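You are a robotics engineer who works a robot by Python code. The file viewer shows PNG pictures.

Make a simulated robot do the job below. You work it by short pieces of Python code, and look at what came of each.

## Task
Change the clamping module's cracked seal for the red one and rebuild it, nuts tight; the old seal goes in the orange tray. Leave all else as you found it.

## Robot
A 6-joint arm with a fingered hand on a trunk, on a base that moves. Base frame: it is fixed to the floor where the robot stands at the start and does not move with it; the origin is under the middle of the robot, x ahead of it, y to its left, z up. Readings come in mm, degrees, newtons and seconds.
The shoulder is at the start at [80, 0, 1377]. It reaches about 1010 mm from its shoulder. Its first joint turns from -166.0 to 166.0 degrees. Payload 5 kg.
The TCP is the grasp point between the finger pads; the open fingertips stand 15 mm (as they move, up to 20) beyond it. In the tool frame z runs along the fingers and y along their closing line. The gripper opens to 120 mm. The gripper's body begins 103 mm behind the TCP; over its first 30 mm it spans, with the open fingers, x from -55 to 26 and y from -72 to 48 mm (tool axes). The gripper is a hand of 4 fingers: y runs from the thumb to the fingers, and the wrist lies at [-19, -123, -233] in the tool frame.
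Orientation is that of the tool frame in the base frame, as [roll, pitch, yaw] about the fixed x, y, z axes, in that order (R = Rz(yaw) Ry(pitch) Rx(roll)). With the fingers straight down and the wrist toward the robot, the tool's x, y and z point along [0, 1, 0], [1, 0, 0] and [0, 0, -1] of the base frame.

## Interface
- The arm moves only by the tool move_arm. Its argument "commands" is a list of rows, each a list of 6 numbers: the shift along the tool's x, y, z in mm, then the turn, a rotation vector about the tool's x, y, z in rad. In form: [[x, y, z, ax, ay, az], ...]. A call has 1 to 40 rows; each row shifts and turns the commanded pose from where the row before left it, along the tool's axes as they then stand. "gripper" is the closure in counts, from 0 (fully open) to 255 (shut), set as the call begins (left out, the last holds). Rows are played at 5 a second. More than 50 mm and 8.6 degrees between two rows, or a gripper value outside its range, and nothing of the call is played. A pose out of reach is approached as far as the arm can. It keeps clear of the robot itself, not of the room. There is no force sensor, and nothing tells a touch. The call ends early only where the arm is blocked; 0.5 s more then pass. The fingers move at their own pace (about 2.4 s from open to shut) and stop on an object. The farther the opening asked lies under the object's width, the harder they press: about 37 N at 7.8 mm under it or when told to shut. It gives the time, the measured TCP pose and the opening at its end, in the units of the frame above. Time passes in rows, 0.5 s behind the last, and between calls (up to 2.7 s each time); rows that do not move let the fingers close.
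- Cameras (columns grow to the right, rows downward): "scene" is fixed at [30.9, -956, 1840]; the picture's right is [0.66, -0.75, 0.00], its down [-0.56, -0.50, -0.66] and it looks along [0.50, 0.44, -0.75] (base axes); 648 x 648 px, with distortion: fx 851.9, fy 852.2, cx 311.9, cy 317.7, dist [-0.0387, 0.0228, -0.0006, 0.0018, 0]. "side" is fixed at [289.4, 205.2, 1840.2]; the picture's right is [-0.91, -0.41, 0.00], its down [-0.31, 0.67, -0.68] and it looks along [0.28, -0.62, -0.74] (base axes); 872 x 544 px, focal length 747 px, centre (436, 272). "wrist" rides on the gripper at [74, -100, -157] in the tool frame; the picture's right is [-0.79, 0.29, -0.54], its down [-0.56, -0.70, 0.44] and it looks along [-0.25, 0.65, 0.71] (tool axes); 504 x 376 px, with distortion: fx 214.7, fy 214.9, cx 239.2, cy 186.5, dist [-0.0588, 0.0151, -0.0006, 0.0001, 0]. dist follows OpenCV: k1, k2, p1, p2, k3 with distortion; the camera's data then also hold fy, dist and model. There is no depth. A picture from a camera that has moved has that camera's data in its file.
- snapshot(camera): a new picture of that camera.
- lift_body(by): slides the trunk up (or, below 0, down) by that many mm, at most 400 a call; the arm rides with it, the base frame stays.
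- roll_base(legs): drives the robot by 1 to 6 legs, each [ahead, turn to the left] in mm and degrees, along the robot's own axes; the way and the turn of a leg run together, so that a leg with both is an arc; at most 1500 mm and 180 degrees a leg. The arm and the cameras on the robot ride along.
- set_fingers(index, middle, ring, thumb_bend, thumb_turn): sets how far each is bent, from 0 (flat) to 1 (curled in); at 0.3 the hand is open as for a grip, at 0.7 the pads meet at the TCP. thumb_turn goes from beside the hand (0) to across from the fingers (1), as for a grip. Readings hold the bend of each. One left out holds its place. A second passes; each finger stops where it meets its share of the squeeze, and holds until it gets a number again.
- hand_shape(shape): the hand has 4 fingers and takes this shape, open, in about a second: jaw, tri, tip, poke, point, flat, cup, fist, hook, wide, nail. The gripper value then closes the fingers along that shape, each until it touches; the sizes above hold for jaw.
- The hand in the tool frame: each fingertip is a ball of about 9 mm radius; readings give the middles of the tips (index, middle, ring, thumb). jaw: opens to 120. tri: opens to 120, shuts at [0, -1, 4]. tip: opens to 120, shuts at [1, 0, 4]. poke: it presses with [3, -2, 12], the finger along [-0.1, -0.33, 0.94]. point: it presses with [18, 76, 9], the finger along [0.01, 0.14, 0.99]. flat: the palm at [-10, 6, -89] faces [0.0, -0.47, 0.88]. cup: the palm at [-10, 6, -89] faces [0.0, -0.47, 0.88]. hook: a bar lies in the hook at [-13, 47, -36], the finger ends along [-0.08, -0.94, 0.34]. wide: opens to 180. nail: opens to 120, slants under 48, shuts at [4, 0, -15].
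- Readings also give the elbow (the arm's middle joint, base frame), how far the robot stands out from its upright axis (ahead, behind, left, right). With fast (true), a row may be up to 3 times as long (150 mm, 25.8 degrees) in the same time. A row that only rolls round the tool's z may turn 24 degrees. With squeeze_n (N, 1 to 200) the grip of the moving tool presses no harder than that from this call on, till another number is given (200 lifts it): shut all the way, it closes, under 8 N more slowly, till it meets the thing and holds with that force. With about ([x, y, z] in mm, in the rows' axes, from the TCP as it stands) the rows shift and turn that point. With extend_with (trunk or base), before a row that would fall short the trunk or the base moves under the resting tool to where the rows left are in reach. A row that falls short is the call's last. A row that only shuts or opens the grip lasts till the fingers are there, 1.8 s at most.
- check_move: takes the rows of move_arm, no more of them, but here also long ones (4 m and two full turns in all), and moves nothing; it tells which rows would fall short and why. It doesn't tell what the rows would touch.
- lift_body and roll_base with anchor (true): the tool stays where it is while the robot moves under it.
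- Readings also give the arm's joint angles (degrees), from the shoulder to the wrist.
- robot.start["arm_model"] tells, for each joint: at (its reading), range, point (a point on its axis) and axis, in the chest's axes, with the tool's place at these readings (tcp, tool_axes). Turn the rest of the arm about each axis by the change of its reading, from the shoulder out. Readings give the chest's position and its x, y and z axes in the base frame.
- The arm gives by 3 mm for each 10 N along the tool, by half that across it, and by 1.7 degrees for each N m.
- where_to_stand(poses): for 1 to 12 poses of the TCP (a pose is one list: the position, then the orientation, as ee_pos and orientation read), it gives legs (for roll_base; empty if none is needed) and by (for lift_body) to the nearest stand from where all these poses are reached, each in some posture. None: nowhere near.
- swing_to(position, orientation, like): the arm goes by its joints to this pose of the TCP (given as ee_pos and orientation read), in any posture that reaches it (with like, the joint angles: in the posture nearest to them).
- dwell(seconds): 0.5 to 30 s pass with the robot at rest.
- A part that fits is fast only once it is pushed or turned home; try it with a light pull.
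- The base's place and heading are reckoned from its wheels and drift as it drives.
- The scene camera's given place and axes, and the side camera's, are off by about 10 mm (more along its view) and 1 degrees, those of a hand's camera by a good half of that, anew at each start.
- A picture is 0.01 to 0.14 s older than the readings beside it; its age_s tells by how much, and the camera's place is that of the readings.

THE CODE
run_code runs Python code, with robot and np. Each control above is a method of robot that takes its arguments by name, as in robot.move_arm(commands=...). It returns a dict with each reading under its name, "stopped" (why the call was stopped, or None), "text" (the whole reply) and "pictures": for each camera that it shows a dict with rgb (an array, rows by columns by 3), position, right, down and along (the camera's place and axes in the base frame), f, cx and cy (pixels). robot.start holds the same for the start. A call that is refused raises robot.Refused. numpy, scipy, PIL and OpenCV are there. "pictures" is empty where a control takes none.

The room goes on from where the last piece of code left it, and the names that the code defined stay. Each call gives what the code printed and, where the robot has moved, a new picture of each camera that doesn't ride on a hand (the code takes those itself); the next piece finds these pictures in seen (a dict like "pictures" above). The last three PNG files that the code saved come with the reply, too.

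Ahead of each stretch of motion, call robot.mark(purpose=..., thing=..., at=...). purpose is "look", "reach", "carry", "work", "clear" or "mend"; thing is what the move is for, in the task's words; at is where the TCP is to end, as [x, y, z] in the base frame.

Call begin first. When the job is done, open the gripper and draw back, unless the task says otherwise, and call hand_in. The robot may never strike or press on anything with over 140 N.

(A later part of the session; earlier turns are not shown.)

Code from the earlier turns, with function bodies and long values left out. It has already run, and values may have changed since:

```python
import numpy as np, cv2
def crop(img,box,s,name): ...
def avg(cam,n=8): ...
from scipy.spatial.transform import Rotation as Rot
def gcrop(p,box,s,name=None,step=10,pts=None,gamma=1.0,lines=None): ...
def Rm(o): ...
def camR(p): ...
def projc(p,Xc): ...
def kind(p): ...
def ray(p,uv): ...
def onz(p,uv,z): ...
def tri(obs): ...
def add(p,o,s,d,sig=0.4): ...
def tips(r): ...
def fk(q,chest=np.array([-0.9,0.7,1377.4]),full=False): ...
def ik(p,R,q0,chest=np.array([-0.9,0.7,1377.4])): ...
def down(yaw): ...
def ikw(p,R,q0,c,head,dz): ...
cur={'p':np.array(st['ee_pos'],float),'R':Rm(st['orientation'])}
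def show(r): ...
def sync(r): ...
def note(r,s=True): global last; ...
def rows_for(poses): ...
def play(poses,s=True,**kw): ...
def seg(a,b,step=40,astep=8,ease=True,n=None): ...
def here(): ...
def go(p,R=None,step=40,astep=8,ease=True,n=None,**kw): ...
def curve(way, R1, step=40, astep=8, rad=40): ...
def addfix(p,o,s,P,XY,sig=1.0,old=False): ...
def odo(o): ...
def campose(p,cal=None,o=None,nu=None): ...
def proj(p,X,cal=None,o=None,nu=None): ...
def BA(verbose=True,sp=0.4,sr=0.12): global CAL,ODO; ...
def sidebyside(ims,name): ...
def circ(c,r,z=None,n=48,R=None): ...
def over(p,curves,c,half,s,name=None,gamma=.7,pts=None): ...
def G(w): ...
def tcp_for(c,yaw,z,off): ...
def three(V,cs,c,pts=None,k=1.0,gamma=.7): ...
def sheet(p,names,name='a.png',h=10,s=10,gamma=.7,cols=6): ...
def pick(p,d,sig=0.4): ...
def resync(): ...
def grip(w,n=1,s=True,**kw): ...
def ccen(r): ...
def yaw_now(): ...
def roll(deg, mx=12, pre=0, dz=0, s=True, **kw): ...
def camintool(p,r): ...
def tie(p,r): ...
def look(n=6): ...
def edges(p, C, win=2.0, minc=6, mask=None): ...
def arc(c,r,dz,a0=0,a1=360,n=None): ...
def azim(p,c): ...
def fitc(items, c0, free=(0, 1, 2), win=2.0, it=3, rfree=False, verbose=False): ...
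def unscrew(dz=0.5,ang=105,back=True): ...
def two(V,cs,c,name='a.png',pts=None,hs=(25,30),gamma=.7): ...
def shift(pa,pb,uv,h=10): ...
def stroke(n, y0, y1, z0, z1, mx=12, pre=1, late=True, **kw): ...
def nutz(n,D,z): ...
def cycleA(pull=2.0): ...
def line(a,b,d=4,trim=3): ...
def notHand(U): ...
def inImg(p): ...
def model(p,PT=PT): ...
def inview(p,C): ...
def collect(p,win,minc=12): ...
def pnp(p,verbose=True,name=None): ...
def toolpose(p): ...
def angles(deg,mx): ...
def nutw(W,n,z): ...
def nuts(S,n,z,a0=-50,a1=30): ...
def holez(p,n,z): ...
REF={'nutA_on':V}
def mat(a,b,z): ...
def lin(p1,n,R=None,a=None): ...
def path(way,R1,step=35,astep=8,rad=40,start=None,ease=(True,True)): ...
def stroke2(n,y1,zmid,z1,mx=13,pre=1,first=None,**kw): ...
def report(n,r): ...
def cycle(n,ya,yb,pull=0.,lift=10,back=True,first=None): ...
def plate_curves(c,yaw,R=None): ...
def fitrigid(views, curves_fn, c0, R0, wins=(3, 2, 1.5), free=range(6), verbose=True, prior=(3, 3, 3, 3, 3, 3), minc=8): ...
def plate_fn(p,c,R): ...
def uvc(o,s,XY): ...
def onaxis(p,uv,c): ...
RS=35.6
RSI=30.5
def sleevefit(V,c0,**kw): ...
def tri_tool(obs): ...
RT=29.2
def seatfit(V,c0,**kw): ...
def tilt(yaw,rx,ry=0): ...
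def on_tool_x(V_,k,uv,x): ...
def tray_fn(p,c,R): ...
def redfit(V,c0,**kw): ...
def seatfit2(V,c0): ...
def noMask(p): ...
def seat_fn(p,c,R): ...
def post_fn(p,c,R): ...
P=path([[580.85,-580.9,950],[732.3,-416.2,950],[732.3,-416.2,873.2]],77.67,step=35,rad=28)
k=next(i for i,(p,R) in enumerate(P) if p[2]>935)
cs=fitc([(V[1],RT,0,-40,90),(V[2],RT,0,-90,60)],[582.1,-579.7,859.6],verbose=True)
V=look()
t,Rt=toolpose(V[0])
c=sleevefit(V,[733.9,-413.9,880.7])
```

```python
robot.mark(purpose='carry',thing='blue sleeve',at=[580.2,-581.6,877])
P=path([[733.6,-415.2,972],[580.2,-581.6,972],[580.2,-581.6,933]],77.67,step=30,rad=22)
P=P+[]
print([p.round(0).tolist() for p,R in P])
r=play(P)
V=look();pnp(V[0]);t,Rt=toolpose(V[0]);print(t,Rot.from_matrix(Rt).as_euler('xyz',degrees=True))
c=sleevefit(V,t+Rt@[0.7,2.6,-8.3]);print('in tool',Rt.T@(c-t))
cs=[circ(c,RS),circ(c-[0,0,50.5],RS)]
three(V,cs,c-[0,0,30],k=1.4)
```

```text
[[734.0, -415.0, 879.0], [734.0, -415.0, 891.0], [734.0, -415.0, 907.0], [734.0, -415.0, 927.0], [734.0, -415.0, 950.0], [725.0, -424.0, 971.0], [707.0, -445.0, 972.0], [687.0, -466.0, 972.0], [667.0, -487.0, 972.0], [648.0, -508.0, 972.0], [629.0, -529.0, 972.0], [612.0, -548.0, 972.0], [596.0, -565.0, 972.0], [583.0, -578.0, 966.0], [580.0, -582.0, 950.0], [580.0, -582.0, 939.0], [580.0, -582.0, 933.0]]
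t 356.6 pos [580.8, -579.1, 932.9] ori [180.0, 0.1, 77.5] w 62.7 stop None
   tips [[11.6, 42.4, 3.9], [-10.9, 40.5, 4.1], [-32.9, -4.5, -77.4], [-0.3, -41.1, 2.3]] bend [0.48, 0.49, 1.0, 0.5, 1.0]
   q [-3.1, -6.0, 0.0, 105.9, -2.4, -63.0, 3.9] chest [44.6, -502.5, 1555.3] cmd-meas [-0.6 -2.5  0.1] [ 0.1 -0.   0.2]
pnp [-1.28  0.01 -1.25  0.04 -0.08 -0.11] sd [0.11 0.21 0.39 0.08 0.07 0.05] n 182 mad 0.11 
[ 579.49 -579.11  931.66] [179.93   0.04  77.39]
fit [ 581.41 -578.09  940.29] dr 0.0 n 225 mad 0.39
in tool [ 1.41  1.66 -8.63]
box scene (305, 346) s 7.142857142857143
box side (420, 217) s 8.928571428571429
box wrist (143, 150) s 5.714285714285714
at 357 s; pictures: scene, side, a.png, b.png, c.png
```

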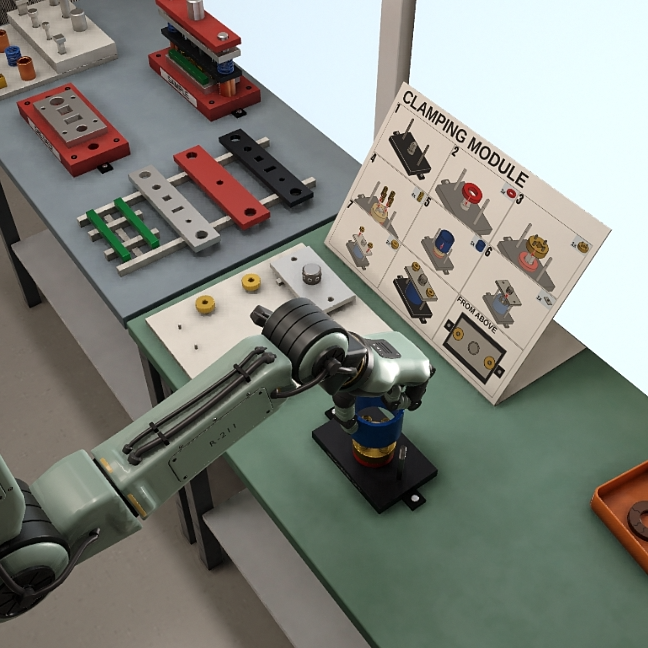

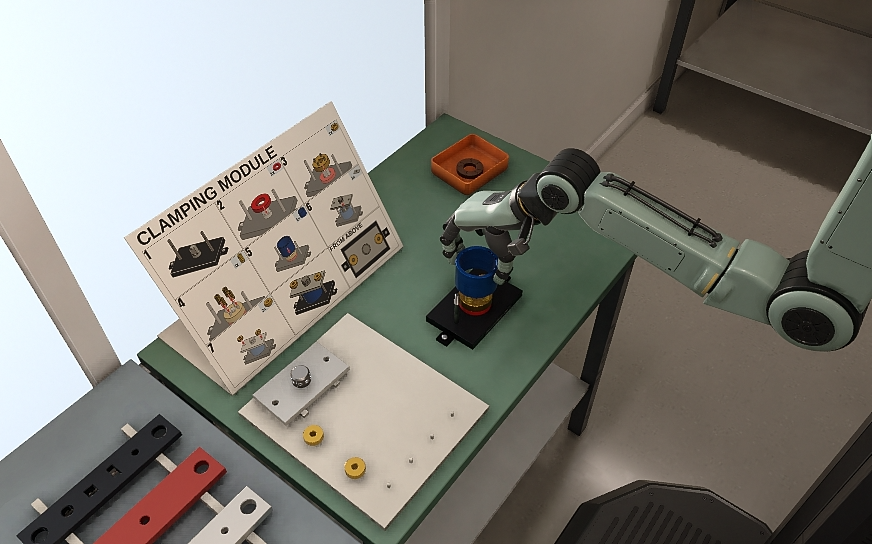

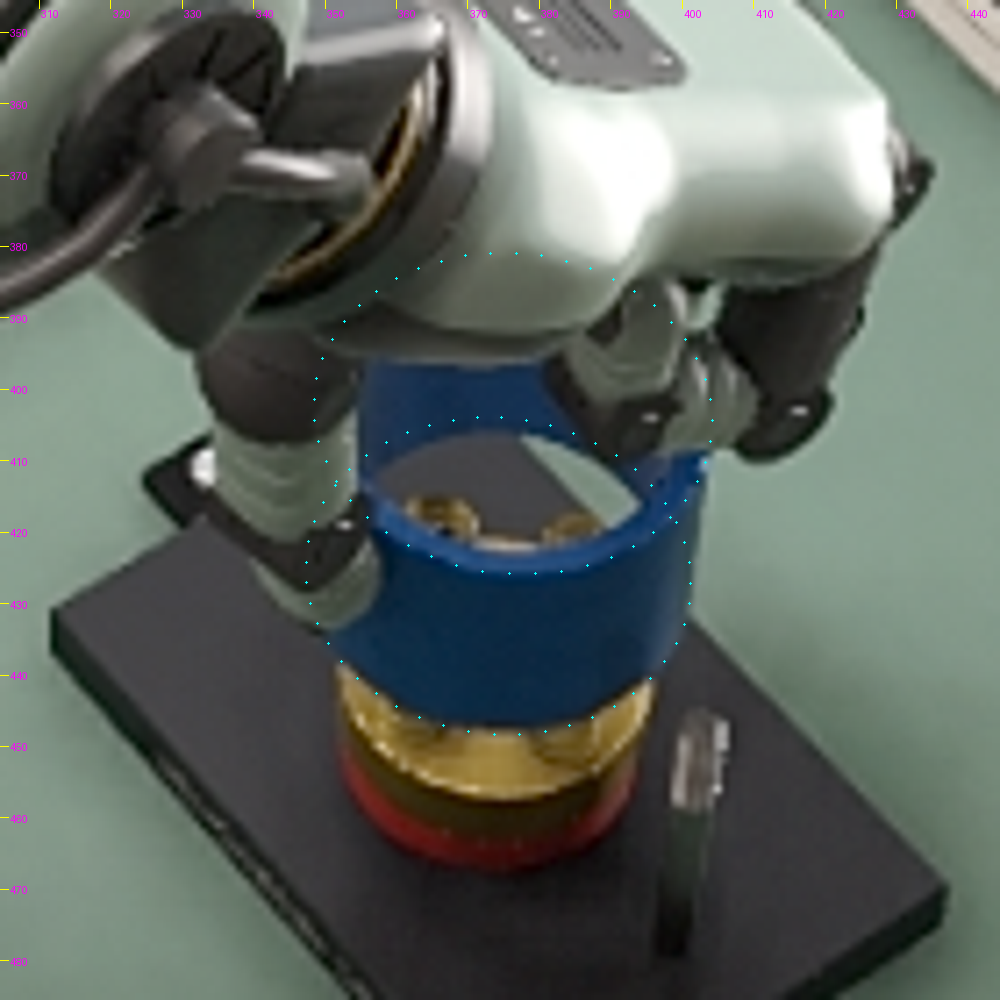

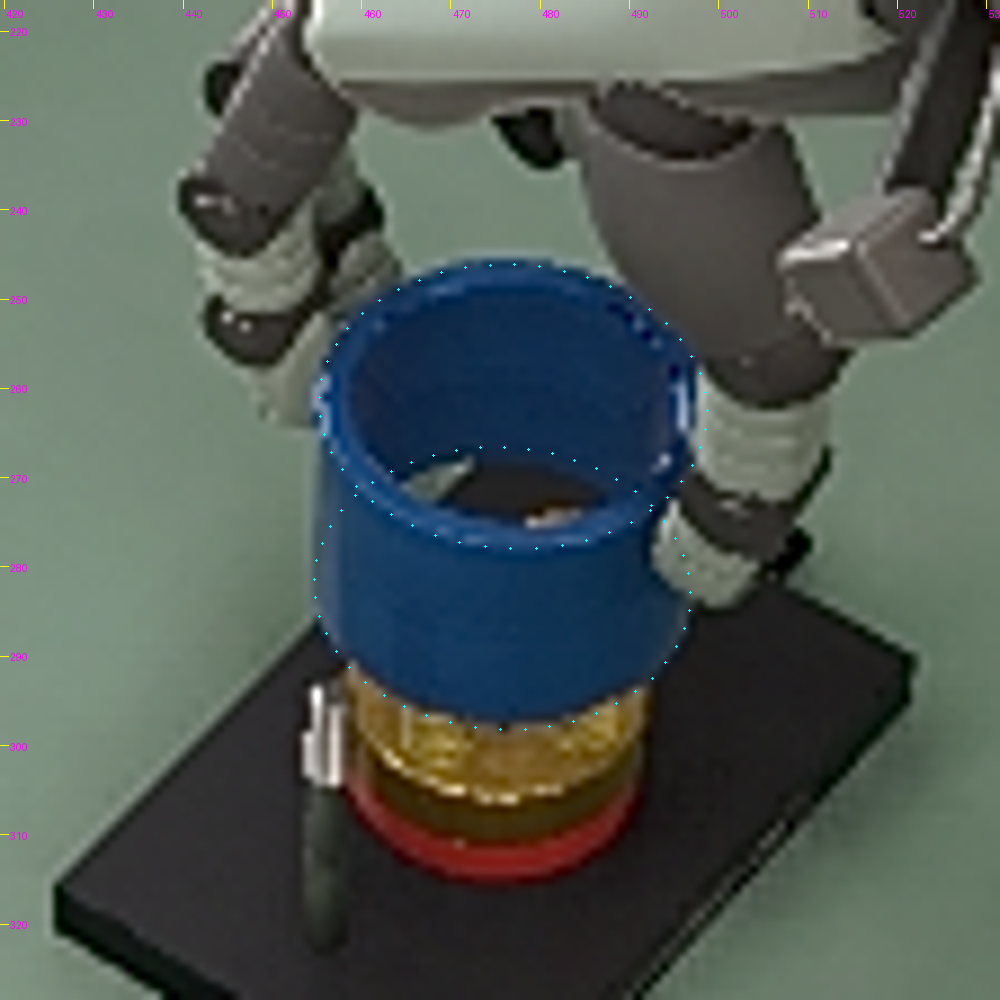

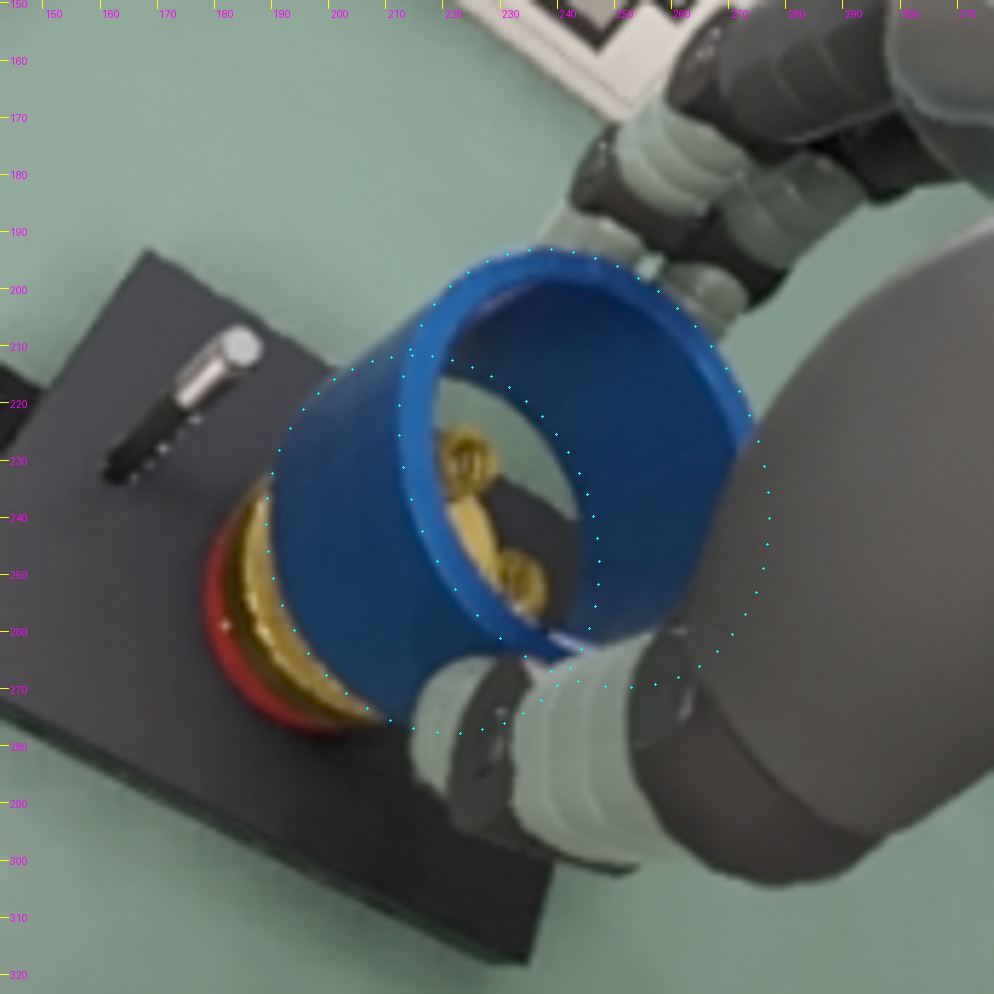

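```python
REF['sleeve_over']=V
def sleeve_fn(p,c,R):
    t,_=campose(p);tl=R.T@(t-c);az=np.degrees(np.arctan2(tl[1],tl[0]));out=[]
    for (r,z,a0,a1) in ((RS,0,100,260),(RS,0,-70,70),(RSI,0,100,260),(RSI,0,-70,70),(RS,-50.0,-75,75),(RSI,-50.0,135,225)):
        out.append(arc([0,0,0],r,z,az+a0,az+a1))
    return out
for k,c0 in (('sleeve_over',c),('sleeve_up',[582.4,-579.5,944]),('sleeve_open2',[734,-413.8,880.6]),('sleeve_grip2',[736,-413.5,880.6])):
    VV=REF[k];cc,RR_=fitrigid(list(VV),sleeve_fn,c0,np.eye(3),free=range(5))
    print(k,'bottom',(cc-50*RR_[:,2]).round(2))
    b=fitc([(p,RS,0,-75,75) for p in VV]+[(p,RSI,0,135,225) for p in VV],cc-50*RR_[:,2],verbose=True)
sleevefit(REF['sleeve_open'],[582.4,-579.7,884]);sleevefit(REF['sleeve_on'],[582.4,-579.7,884])
```

```text
rigid [ 581.15 -578.01  940.76] rpy [-0.09 -0.69  0.  ] up [-0.69  0.09] sd [0.22 0.13 0.23 0.21 0.24] n {'scene': 98, 'side': 126, 'wrist': 30} mad 0.26
sleeve_over bottom [ 581.75 -578.09  890.77]
fit [ 581.36 -577.95  891.23] dr 0.0 n 113 mad 0.24
rigid [ 582.28 -578.65  944.83] rpy [-1.1   0.44 -0.01] up [0.44 1.1 ] sd [0.24 0.15 0.26 0.23 0.26] n {'scene': 98, 'side': 128, 'wrist': 24} mad 0.28
sleeve_up bottom [ 581.89 -579.61  894.84]
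fit [ 581.9  -579.58  894.6 ] dr 0.0 n 115 mad 0.25
rigid [ 733.98 -413.7   880.42] rpy [-0.1   0.09 -0.  ] up [0.09 0.1 ] sd [0.25 0.15 0.27 0.24 0.24] n {'scene': 117, 'side': 105, 'wrist': 35} mad 0.25
sleeve_open2 bottom [ 733.91 -413.79  830.42]
fit [ 733.81 -414.03  830.32] dr 0.0 n 114 mad 0.13
rigid [ 735.38 -413.38  880.63] rpy [-0.24  0.09 -0.  ] up [0.09 0.24] sd [0.26 0.16 0.28 0.28 0.25] n {'scene': 119, 'side': 103, 'wrist': 28} mad 0.25
sleeve_grip2 bottom [ 735.3  -413.59  830.63]
fit [ 735.39 -413.87  830.36] dr 0.0 n 116 mad 0.13
fit [ 582.73 -579.79  883.8 ] dr 0.0 n 230 mad 0.39
fit [ 582.78 -580.    883.46] dr 0.0 n 218 mad 0.39
at 357 s; pictures: none, as the robot has not moved
```

```python
P=lin([580.65,-583.1,930],2);P+=seg(P[-1],([580.65,-583.1,905],P[-1][1]),n=5)
r=play(P)
V=look();pnp(V[0]);t,Rt=toolpose(V[0]);print(t,Rot.from_matrix(Rt).as_euler('xyz',degrees=True))
cc,RR_=fitrigid(list(V),sleeve_fn,t+Rt@[1.4,1.6,-8.7],np.eye(3),free=range(5));print('in tool',Rt.T@(cc-t),'bottom',cc-50*RR_[:,2])
b=fitc([(p,RS,0,-75,75) for p in V]+[(p,RSI,0,135,225) for p in V],cc-50*RR_[:,2],verbose=True)
cs=[circ(cc,RS),circ(b,RS)]
three(V,cs,cc-[0,0,30],k=1.4)
```

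```text
t 358.5 pos [579.6, -579.2, 906.1] ori [180.0, 0.1, 77.5] w 62.5 stop None
   tips [[11.1, 42.1, 4.7], [-10.9, 41.1, 5.8], [-32.9, -4.5, -77.4], [-0.3, -41.1, 2.3]] bend [0.48, 0.49, 1.0, 0.5, 1.0]
   q [-2.9, -6.0, 0.0, 101.3, -2.4, -58.4, 3.8] chest [44.4, -502.4, 1555.3] cmd-meas [ 1.  -3.9 -1.1] [ 0.1 -0.   0.2]
pnp [-0.16 -1.13 -2.54 -0.   -0.11 -0.14] sd [0.12 0.19 0.36 0.08 0.07 0.05] n 169 mad 0.02 
[ 579.39 -580.35  903.57] [179.9    0.08  77.36]
rigid [ 581.34 -579.84  911.73] rpy [-0.22  0.64  0.  ] up [0.64 0.22] sd [0.25 0.16 0.28 0.28 0.29] n {'scene': 103, 'side': 122, 'wrist': 25} mad 0.37
in tool [ 0.92  1.8  -8.16] bottom [ 580.78 -580.03  861.74]
fit [ 581.19 -580.    861.24] dr 0.0 n 98 mad 0.37
box scene (304, 359) s 7.142857142857143
box side (420, 228) s 8.928571428571429
box wrist (143, 150) s 5.714285714285714
at 358 s; pictures: scene, side, a.png, b.png, c.png
```

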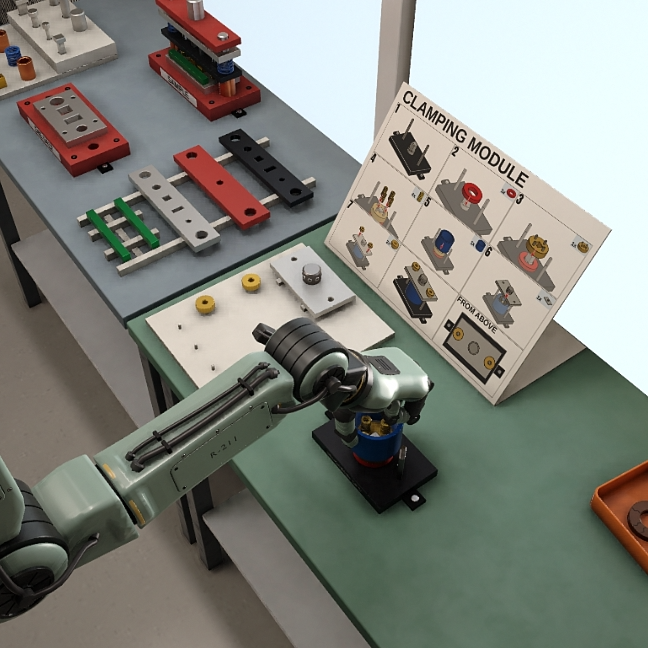

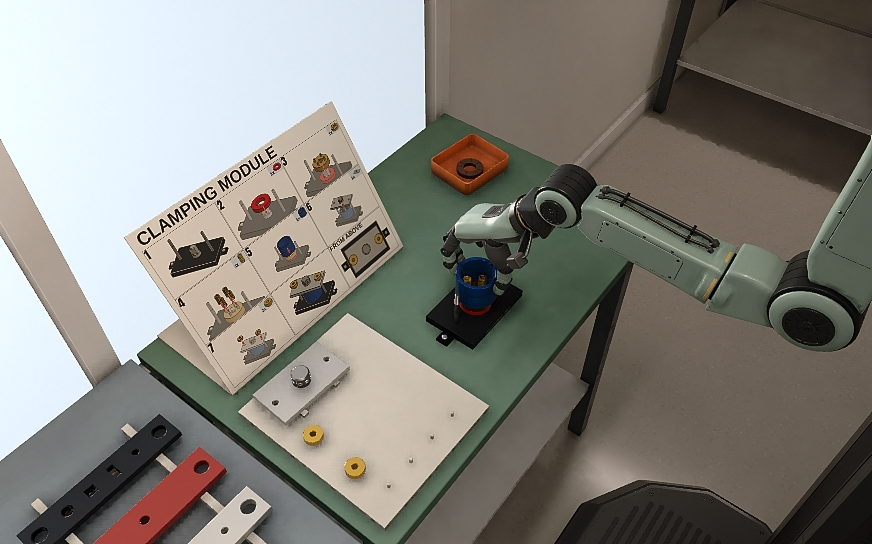

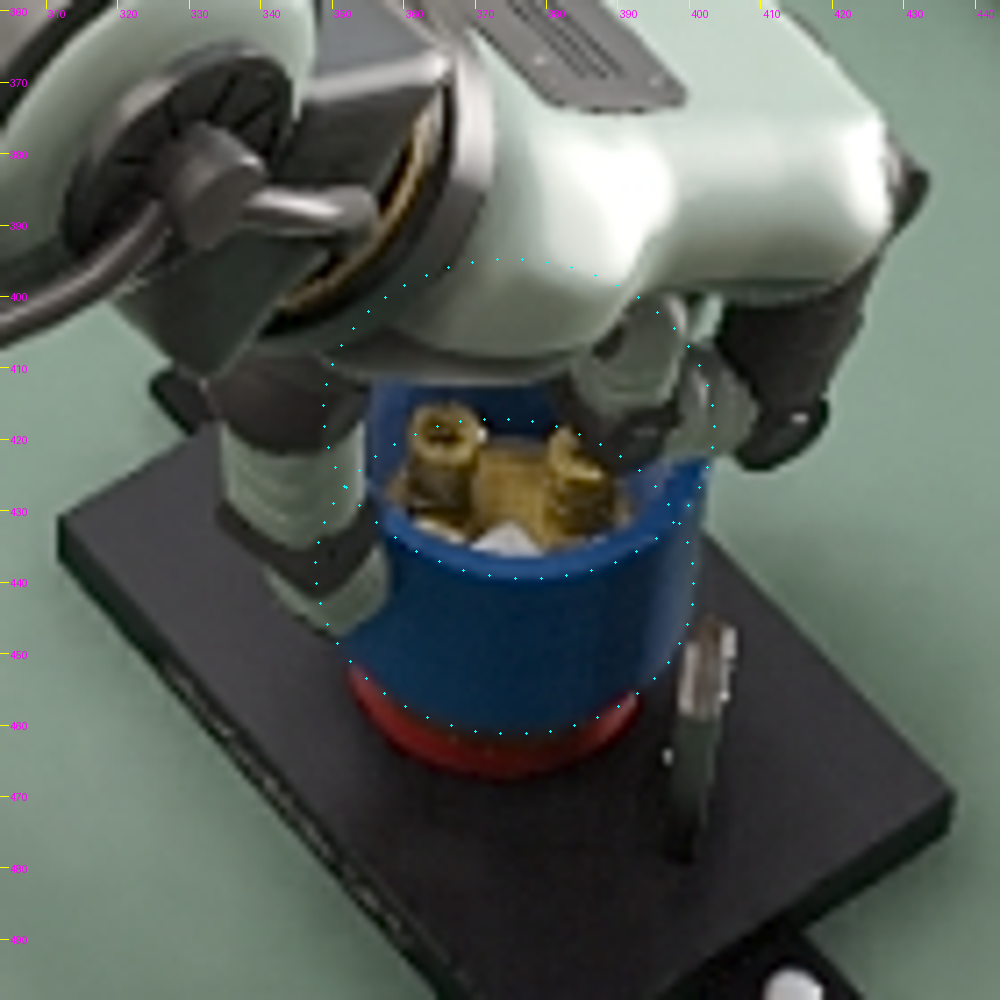

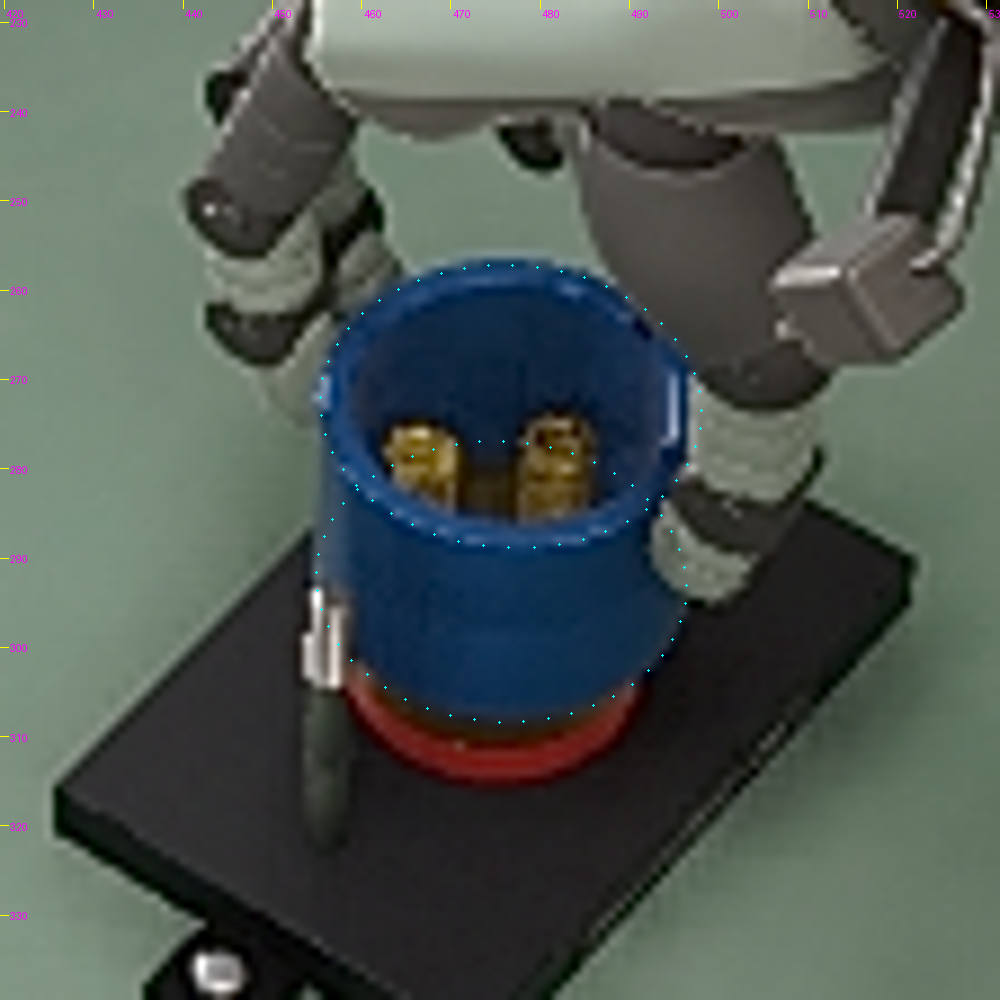

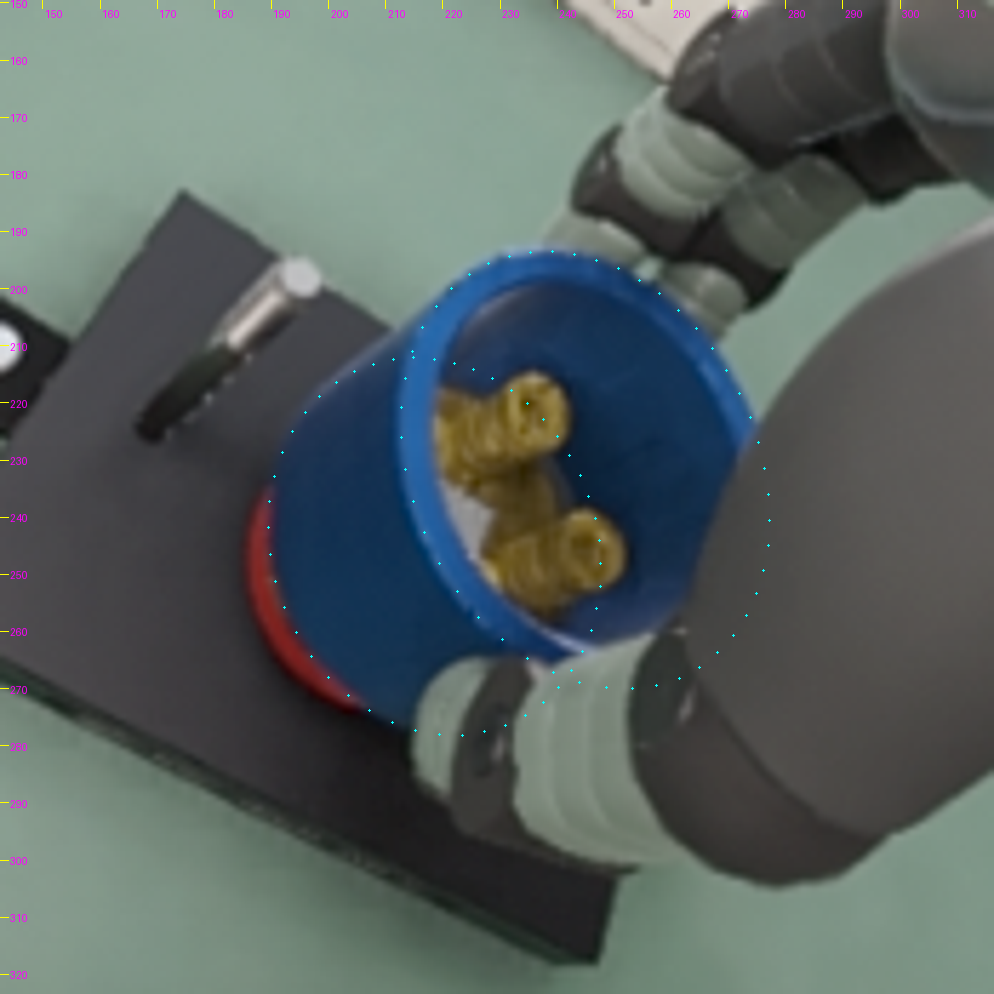

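```python
P=lin([581.45,-582.9,904.6],1);P+=lin([581.45,-582.9,895],4,a=P[-1])
r=play(P)
V=look();pnp(V[0]);t,Rt=toolpose(V[0]);print(t,Rot.from_matrix(Rt).as_euler('xyz',degrees=True))
cc,RR_=fitrigid(list(V),sleeve_fn,t+Rt@[1.2,1.7,-8.5],np.eye(3),free=range(5));print('in tool',Rt.T@(cc-t),'bottom',cc-50*RR_[:,2])
b=fitc([(p,RS,0,-75,75) for p in V],cc-50*RR_[:,2],verbose=True)
cs=[circ(cc,RS),circ(b,RS)]
two(V,cs,cc-[0,0,25],hs=(45,75))
```

```text
t 359.7 pos [581.3, -579.8, 897.6] ori [180.0, 0.1, 77.5] w 62.5 stop None
   tips [[10.3, 40.9, 4.2], [-10.9, 41.1, 5.8], [-32.9, -4.5, -77.4], [-0.8, -40.5, 3.1]] bend [0.48, 0.49, 1.0, 0.5, 1.0]
   q [-3.0, -5.8, 0.0, 99.4, -2.5, -56.7, 4.0] chest [44.6, -502.5, 1555.3] cmd-meas [ 0.2 -3.1 -2.6] [ 0.1 -0.   0.2]
pnp [-0.03 -0.38 -3.08 -0.   -0.08 -0.14] sd [0.11 0.18 0.31 0.09 0.07 0.05] n 169 mad 0.12 
[ 581.23 -580.2   894.54] [179.92   0.09  77.36]
rigid [ 582.48 -579.83  902.99] rpy [-0.98 -0.35  0.  ] up [-0.35  0.98] sd [0.25 0.15 0.29 0.26 0.29] n {'scene': 96, 'side': 115, 'wrist': 24} mad 0.27
in tool [ 0.63  1.14 -8.46] bottom [ 582.79 -580.68  853.  ]
fit [ 582.42 -580.34  853.1 ] dr 0.0 n 64 mad 0.25
box side (430, 240) s 7.777777777777778
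box wrist (158, 162) s 4.666666666666667
at 360 s; pictures: scene, side, a.png
```

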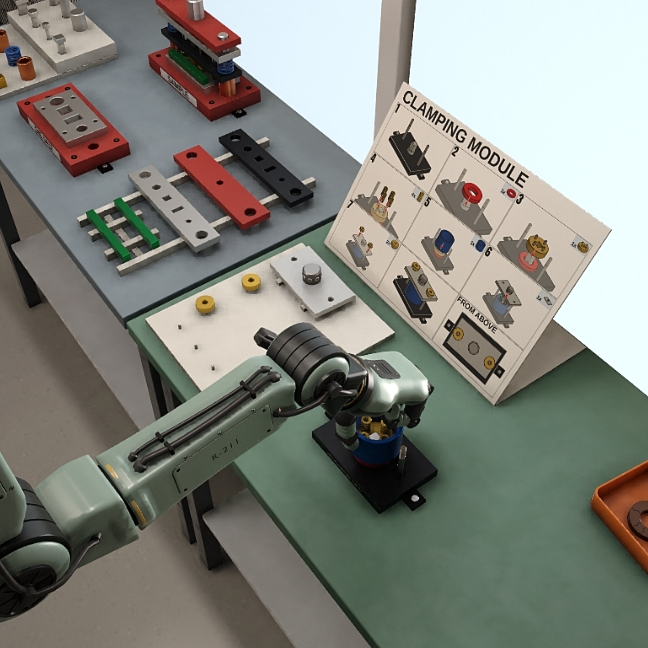

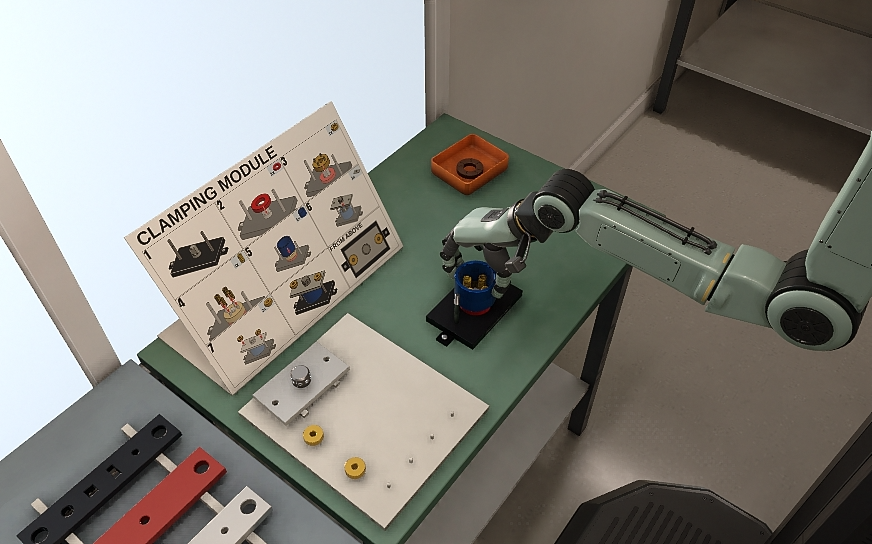

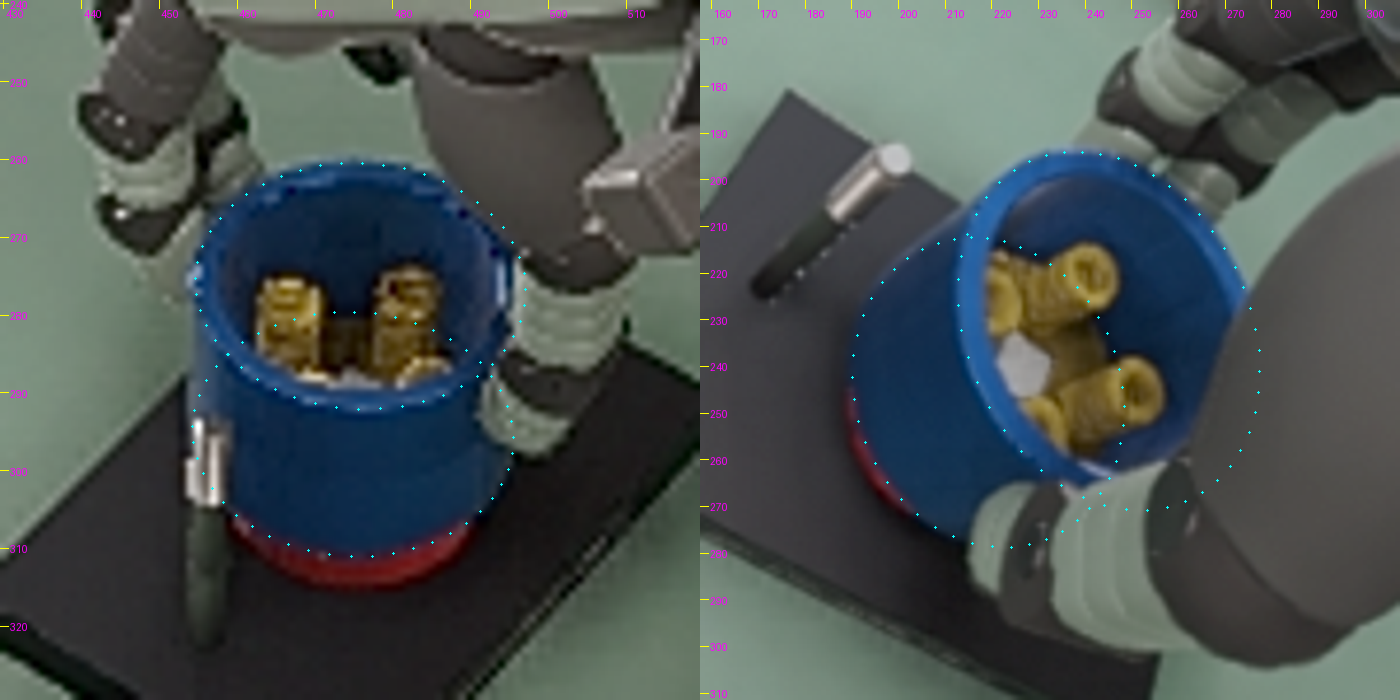

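```python
r=go([581.1,-582.5,875.9],n=6)
V=look();pnp(V[0]);t,Rt=toolpose(V[0]);print(t,Rot.from_matrix(Rt).as_euler('xyz',degrees=True))
c=sleevefit(V,[582.4,-579.8,884]);print('in tool',Rt.T@(c-t))
cs=[circ(c,RS),circ(c-[0,0,50],RS)]
two(V,cs,c-[0,0,25],hs=(45,75))
REF['sleeve_back']=V
pc,pR=fitrigid(list(V[1:]),plate_fn,[763.4,-306.5,847.2],Rm([0,0,74.6]))
pc2,pR2=fitrigid(list(V),plate_fn,[763.4,-306.5,847.2],Rm([0,0,74.6]))
sidebyside([over(p,[pc+L@pR.T for L in plate_fn(p,pc,pR)],pc,60,6) for p in V[1:]],'b.png')
```

```text
t 361.3 pos [580.9, -578.8, 878.8] ori [180.0, 0.1, 77.5] w 62.2 stop None
   tips [[10.3, 40.9, 4.2], [-10.9, 41.1, 5.8], [-32.9, -4.5, -77.4], [-0.8, -40.5, 3.1]] bend [0.48, 0.49, 1.0, 0.5, 1.0]
   q [-3.1, -5.7, 0.0, 96.3, -2.7, -53.6, 4.3] chest [44.2, -502.5, 1555.3] cmd-meas [ 0.2 -3.7 -2.9] [ 0.1 -0.   0.2]
pnp [-0.49 -0.81 -3.07 -0.01 -0.15 -0.14] sd [0.15 0.44 0.3  0.3  0.18 0.1 ] n 163 mad 0.11 
[ 580.36 -579.63  875.76] [179.85   0.07  77.36]
fit [ 582.08 -579.15  884.1 ] dr 0.0 n 224 mad 0.39
in tool [ 0.83  1.59 -8.34]
box side (429, 248) s 7.777777777777778
box wrist (158, 161) s 4.666666666666667
rigid [ 763.54 -306.02  847.76] rpy [ 0.83  0.12 74.4 ] up [ 0.83 -0.11] sd [0.19 0.26 0.32 0.38 0.21 0.23] n {'scene': 118, 'side': 138, 'wrist': 0} mad 0.12
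rigid [ 763.55 -306.11  847.74] rpy [ 0.52  0.07 74.49] up [ 0.52 -0.07] sd [0.18 0.22 0.27 0.31 0.18 0.21] n {'scene': 118, 'side': 138, 'wrist': 65} mad 0.13
box scene (251, 218) s 6
box side (240, 319) s 6
at 361 s; pictures: scene, side, a.png, b.png
```

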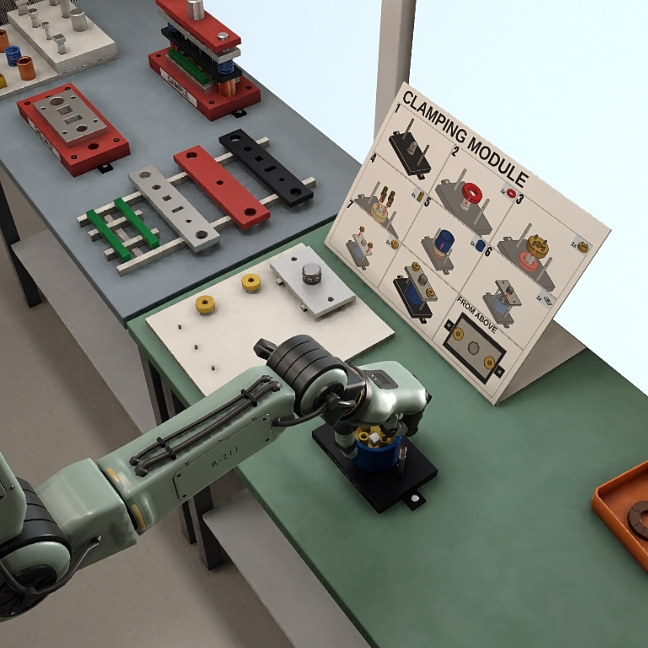

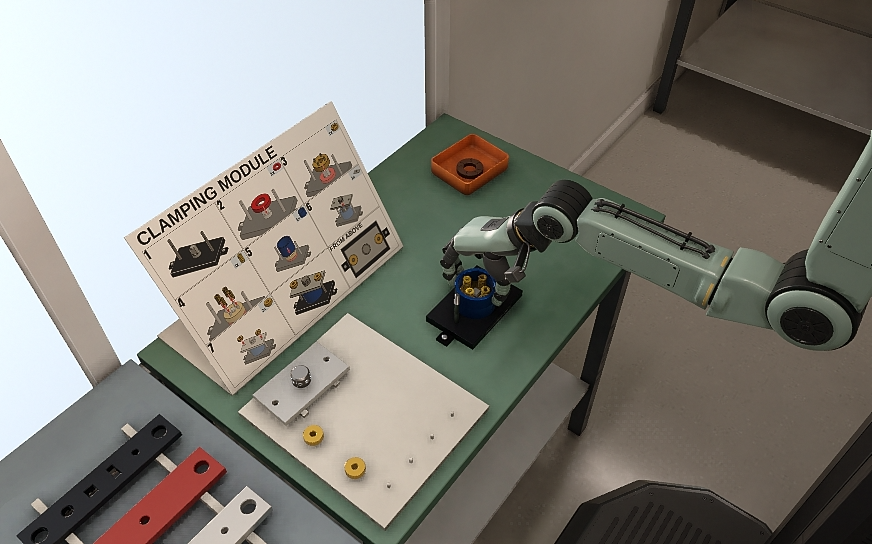

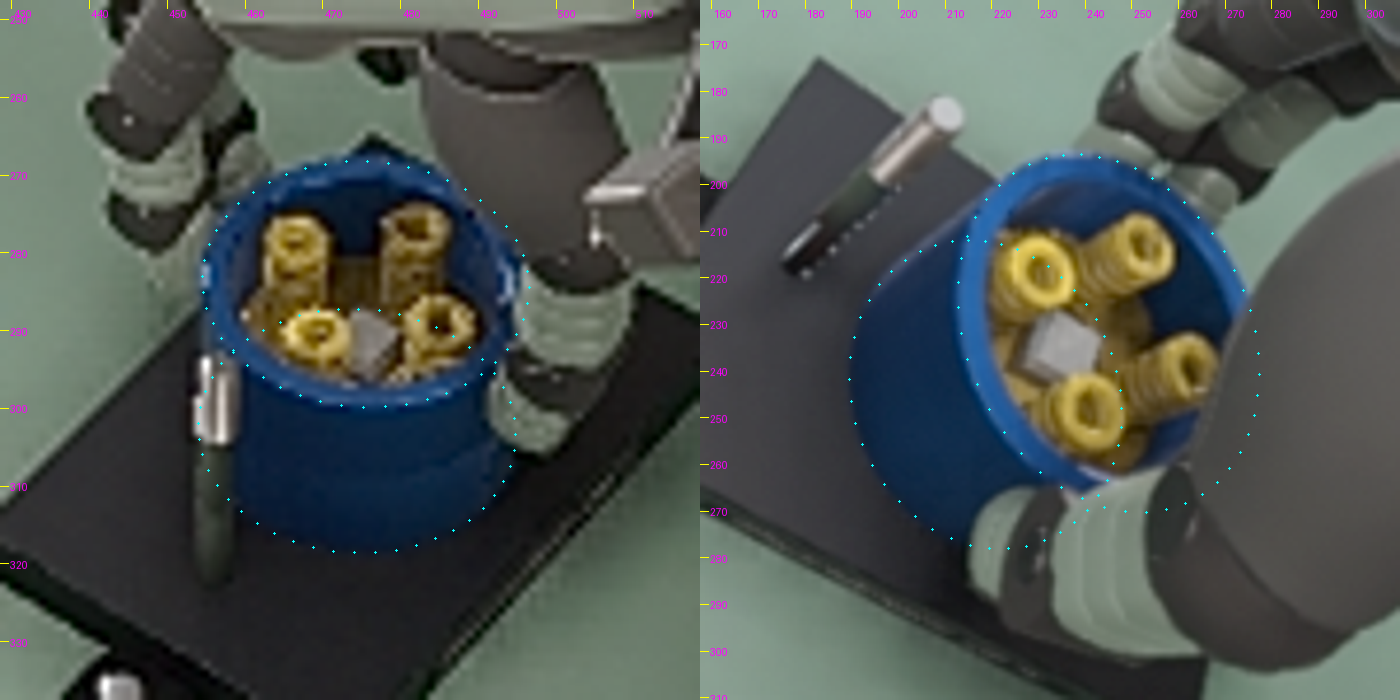

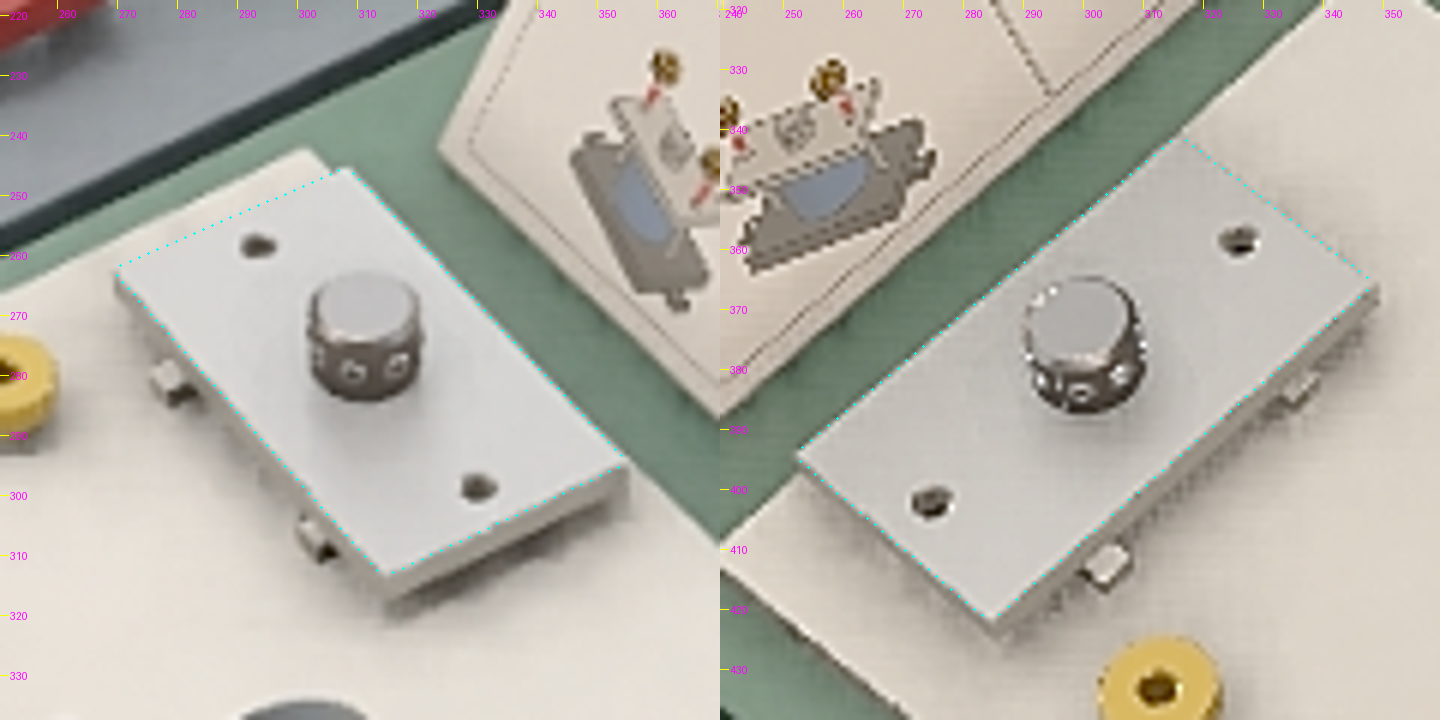

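```python
robot.mark(purpose='clear',thing='blue sleeve',at=[581.1,-582.5,915])
r=play([here()]+seg(here(),([581.1,-582.5,915],cur['R']),n=3),s=False,gripper=G(84))
robot.mark(purpose='reach',thing='top plate (knob)',at=[762.8,-308,864.8])
P=path([[581.1,-582.5,945],[762.8,-308,935],[762.8,-308,864.8]],75,step=38,rad=25)
print([p.round(0).tolist() for p,R in P])
r=play(P,gripper=G(40))
V=look();pnp(V[0]);t,Rt=toolpose(V[0]);print(t,Rot.from_matrix(Rt).as_euler('xyz',degrees=True))
pc,pR=fitrigid(list(V),plate_fn,[763.5,-306.1,847.7],Rm([0,0,74.5]));print('in tool',Rt.T@(pc-t))
c=fitc([(p,RS,0,100,260) for p in V[1:]]+[(p,RS,0,-70,70) for p in V[1:]]+[(p,RSI,0,-70,70) for p in V[1:]]+[(p,RSI,0,100,260) for p in V[1:]],[582.2,-579.6,884],verbose=True)
over(V[0],[pc+L@pR.T for L in plate_fn(V[0],pc,pR)],pc,100,5,'a.png');over(V[1],[circ(c,RS)],c,50,10,'b.png')
```

```text
[[581.0, -582.0, 923.0], [584.0, -579.0, 937.0], [594.0, -563.0, 944.0], [609.0, -541.0, 943.0], [625.0, -516.0, 943.0], [644.0, -488.0, 942.0], [663.0, -459.0, 940.0], [683.0, -428.0, 939.0], [703.0, -398.0, 938.0], [723.0, -368.0, 937.0], [741.0, -341.0, 936.0], [758.0, -316.0, 932.0], [763.0, -308.0, 909.0], [763.0, -308.0, 887.0], [763.0, -308.0, 873.0], [763.0, -308.0, 865.0]]
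t 367.1 pos [764.0, -305.7, 865.2] ori [179.9, 0.4, 75.1] w 41.1 stop None
   tips [[11.5, 30.2, 4.6], [-10.4, 28.3, 4.7], [-33.1, -9.8, -65.3], [-0.3, -31.3, 4.1]] bend [0.56, 0.56, 0.95, 0.56, 1.0]
   q [-35.7, 32.2, 0.0, 41.5, -30.7, -47.6, 54.1] chest [44.5, -502.5, 1555.3] cmd-meas [-1.2 -2.3 -0.4] [ 0.4 -0.  -0.1]
pnp [ 0.1   0.47 -1.82 -0.2  -0.74  0.  ] sd [0.39 0.09 0.39 0.13 0.06 0.07] n 105 mad 0.12 
[ 764.   -305.2   863.54] [179.13   0.41  75.1 ]
rigid [ 763.39 -306.31  847.57] rpy [ 0.6  -0.31 74.78] up [ 0.5  -0.46] sd [0.21 0.16 0.33 0.34 0.25 0.2 ] n {'scene': 110, 'side': 125, 'wrist': 56} mad 0.26
in tool [-1.11 -0.55 15.97]
fit [ 581.57 -579.22  884.74] dr 0.0 n 151 mad 0.25
box wrist (134, 139) s 5
box scene (324, 378) s 10
at 367 s; pictures: scene, side, a.png, b.png
```

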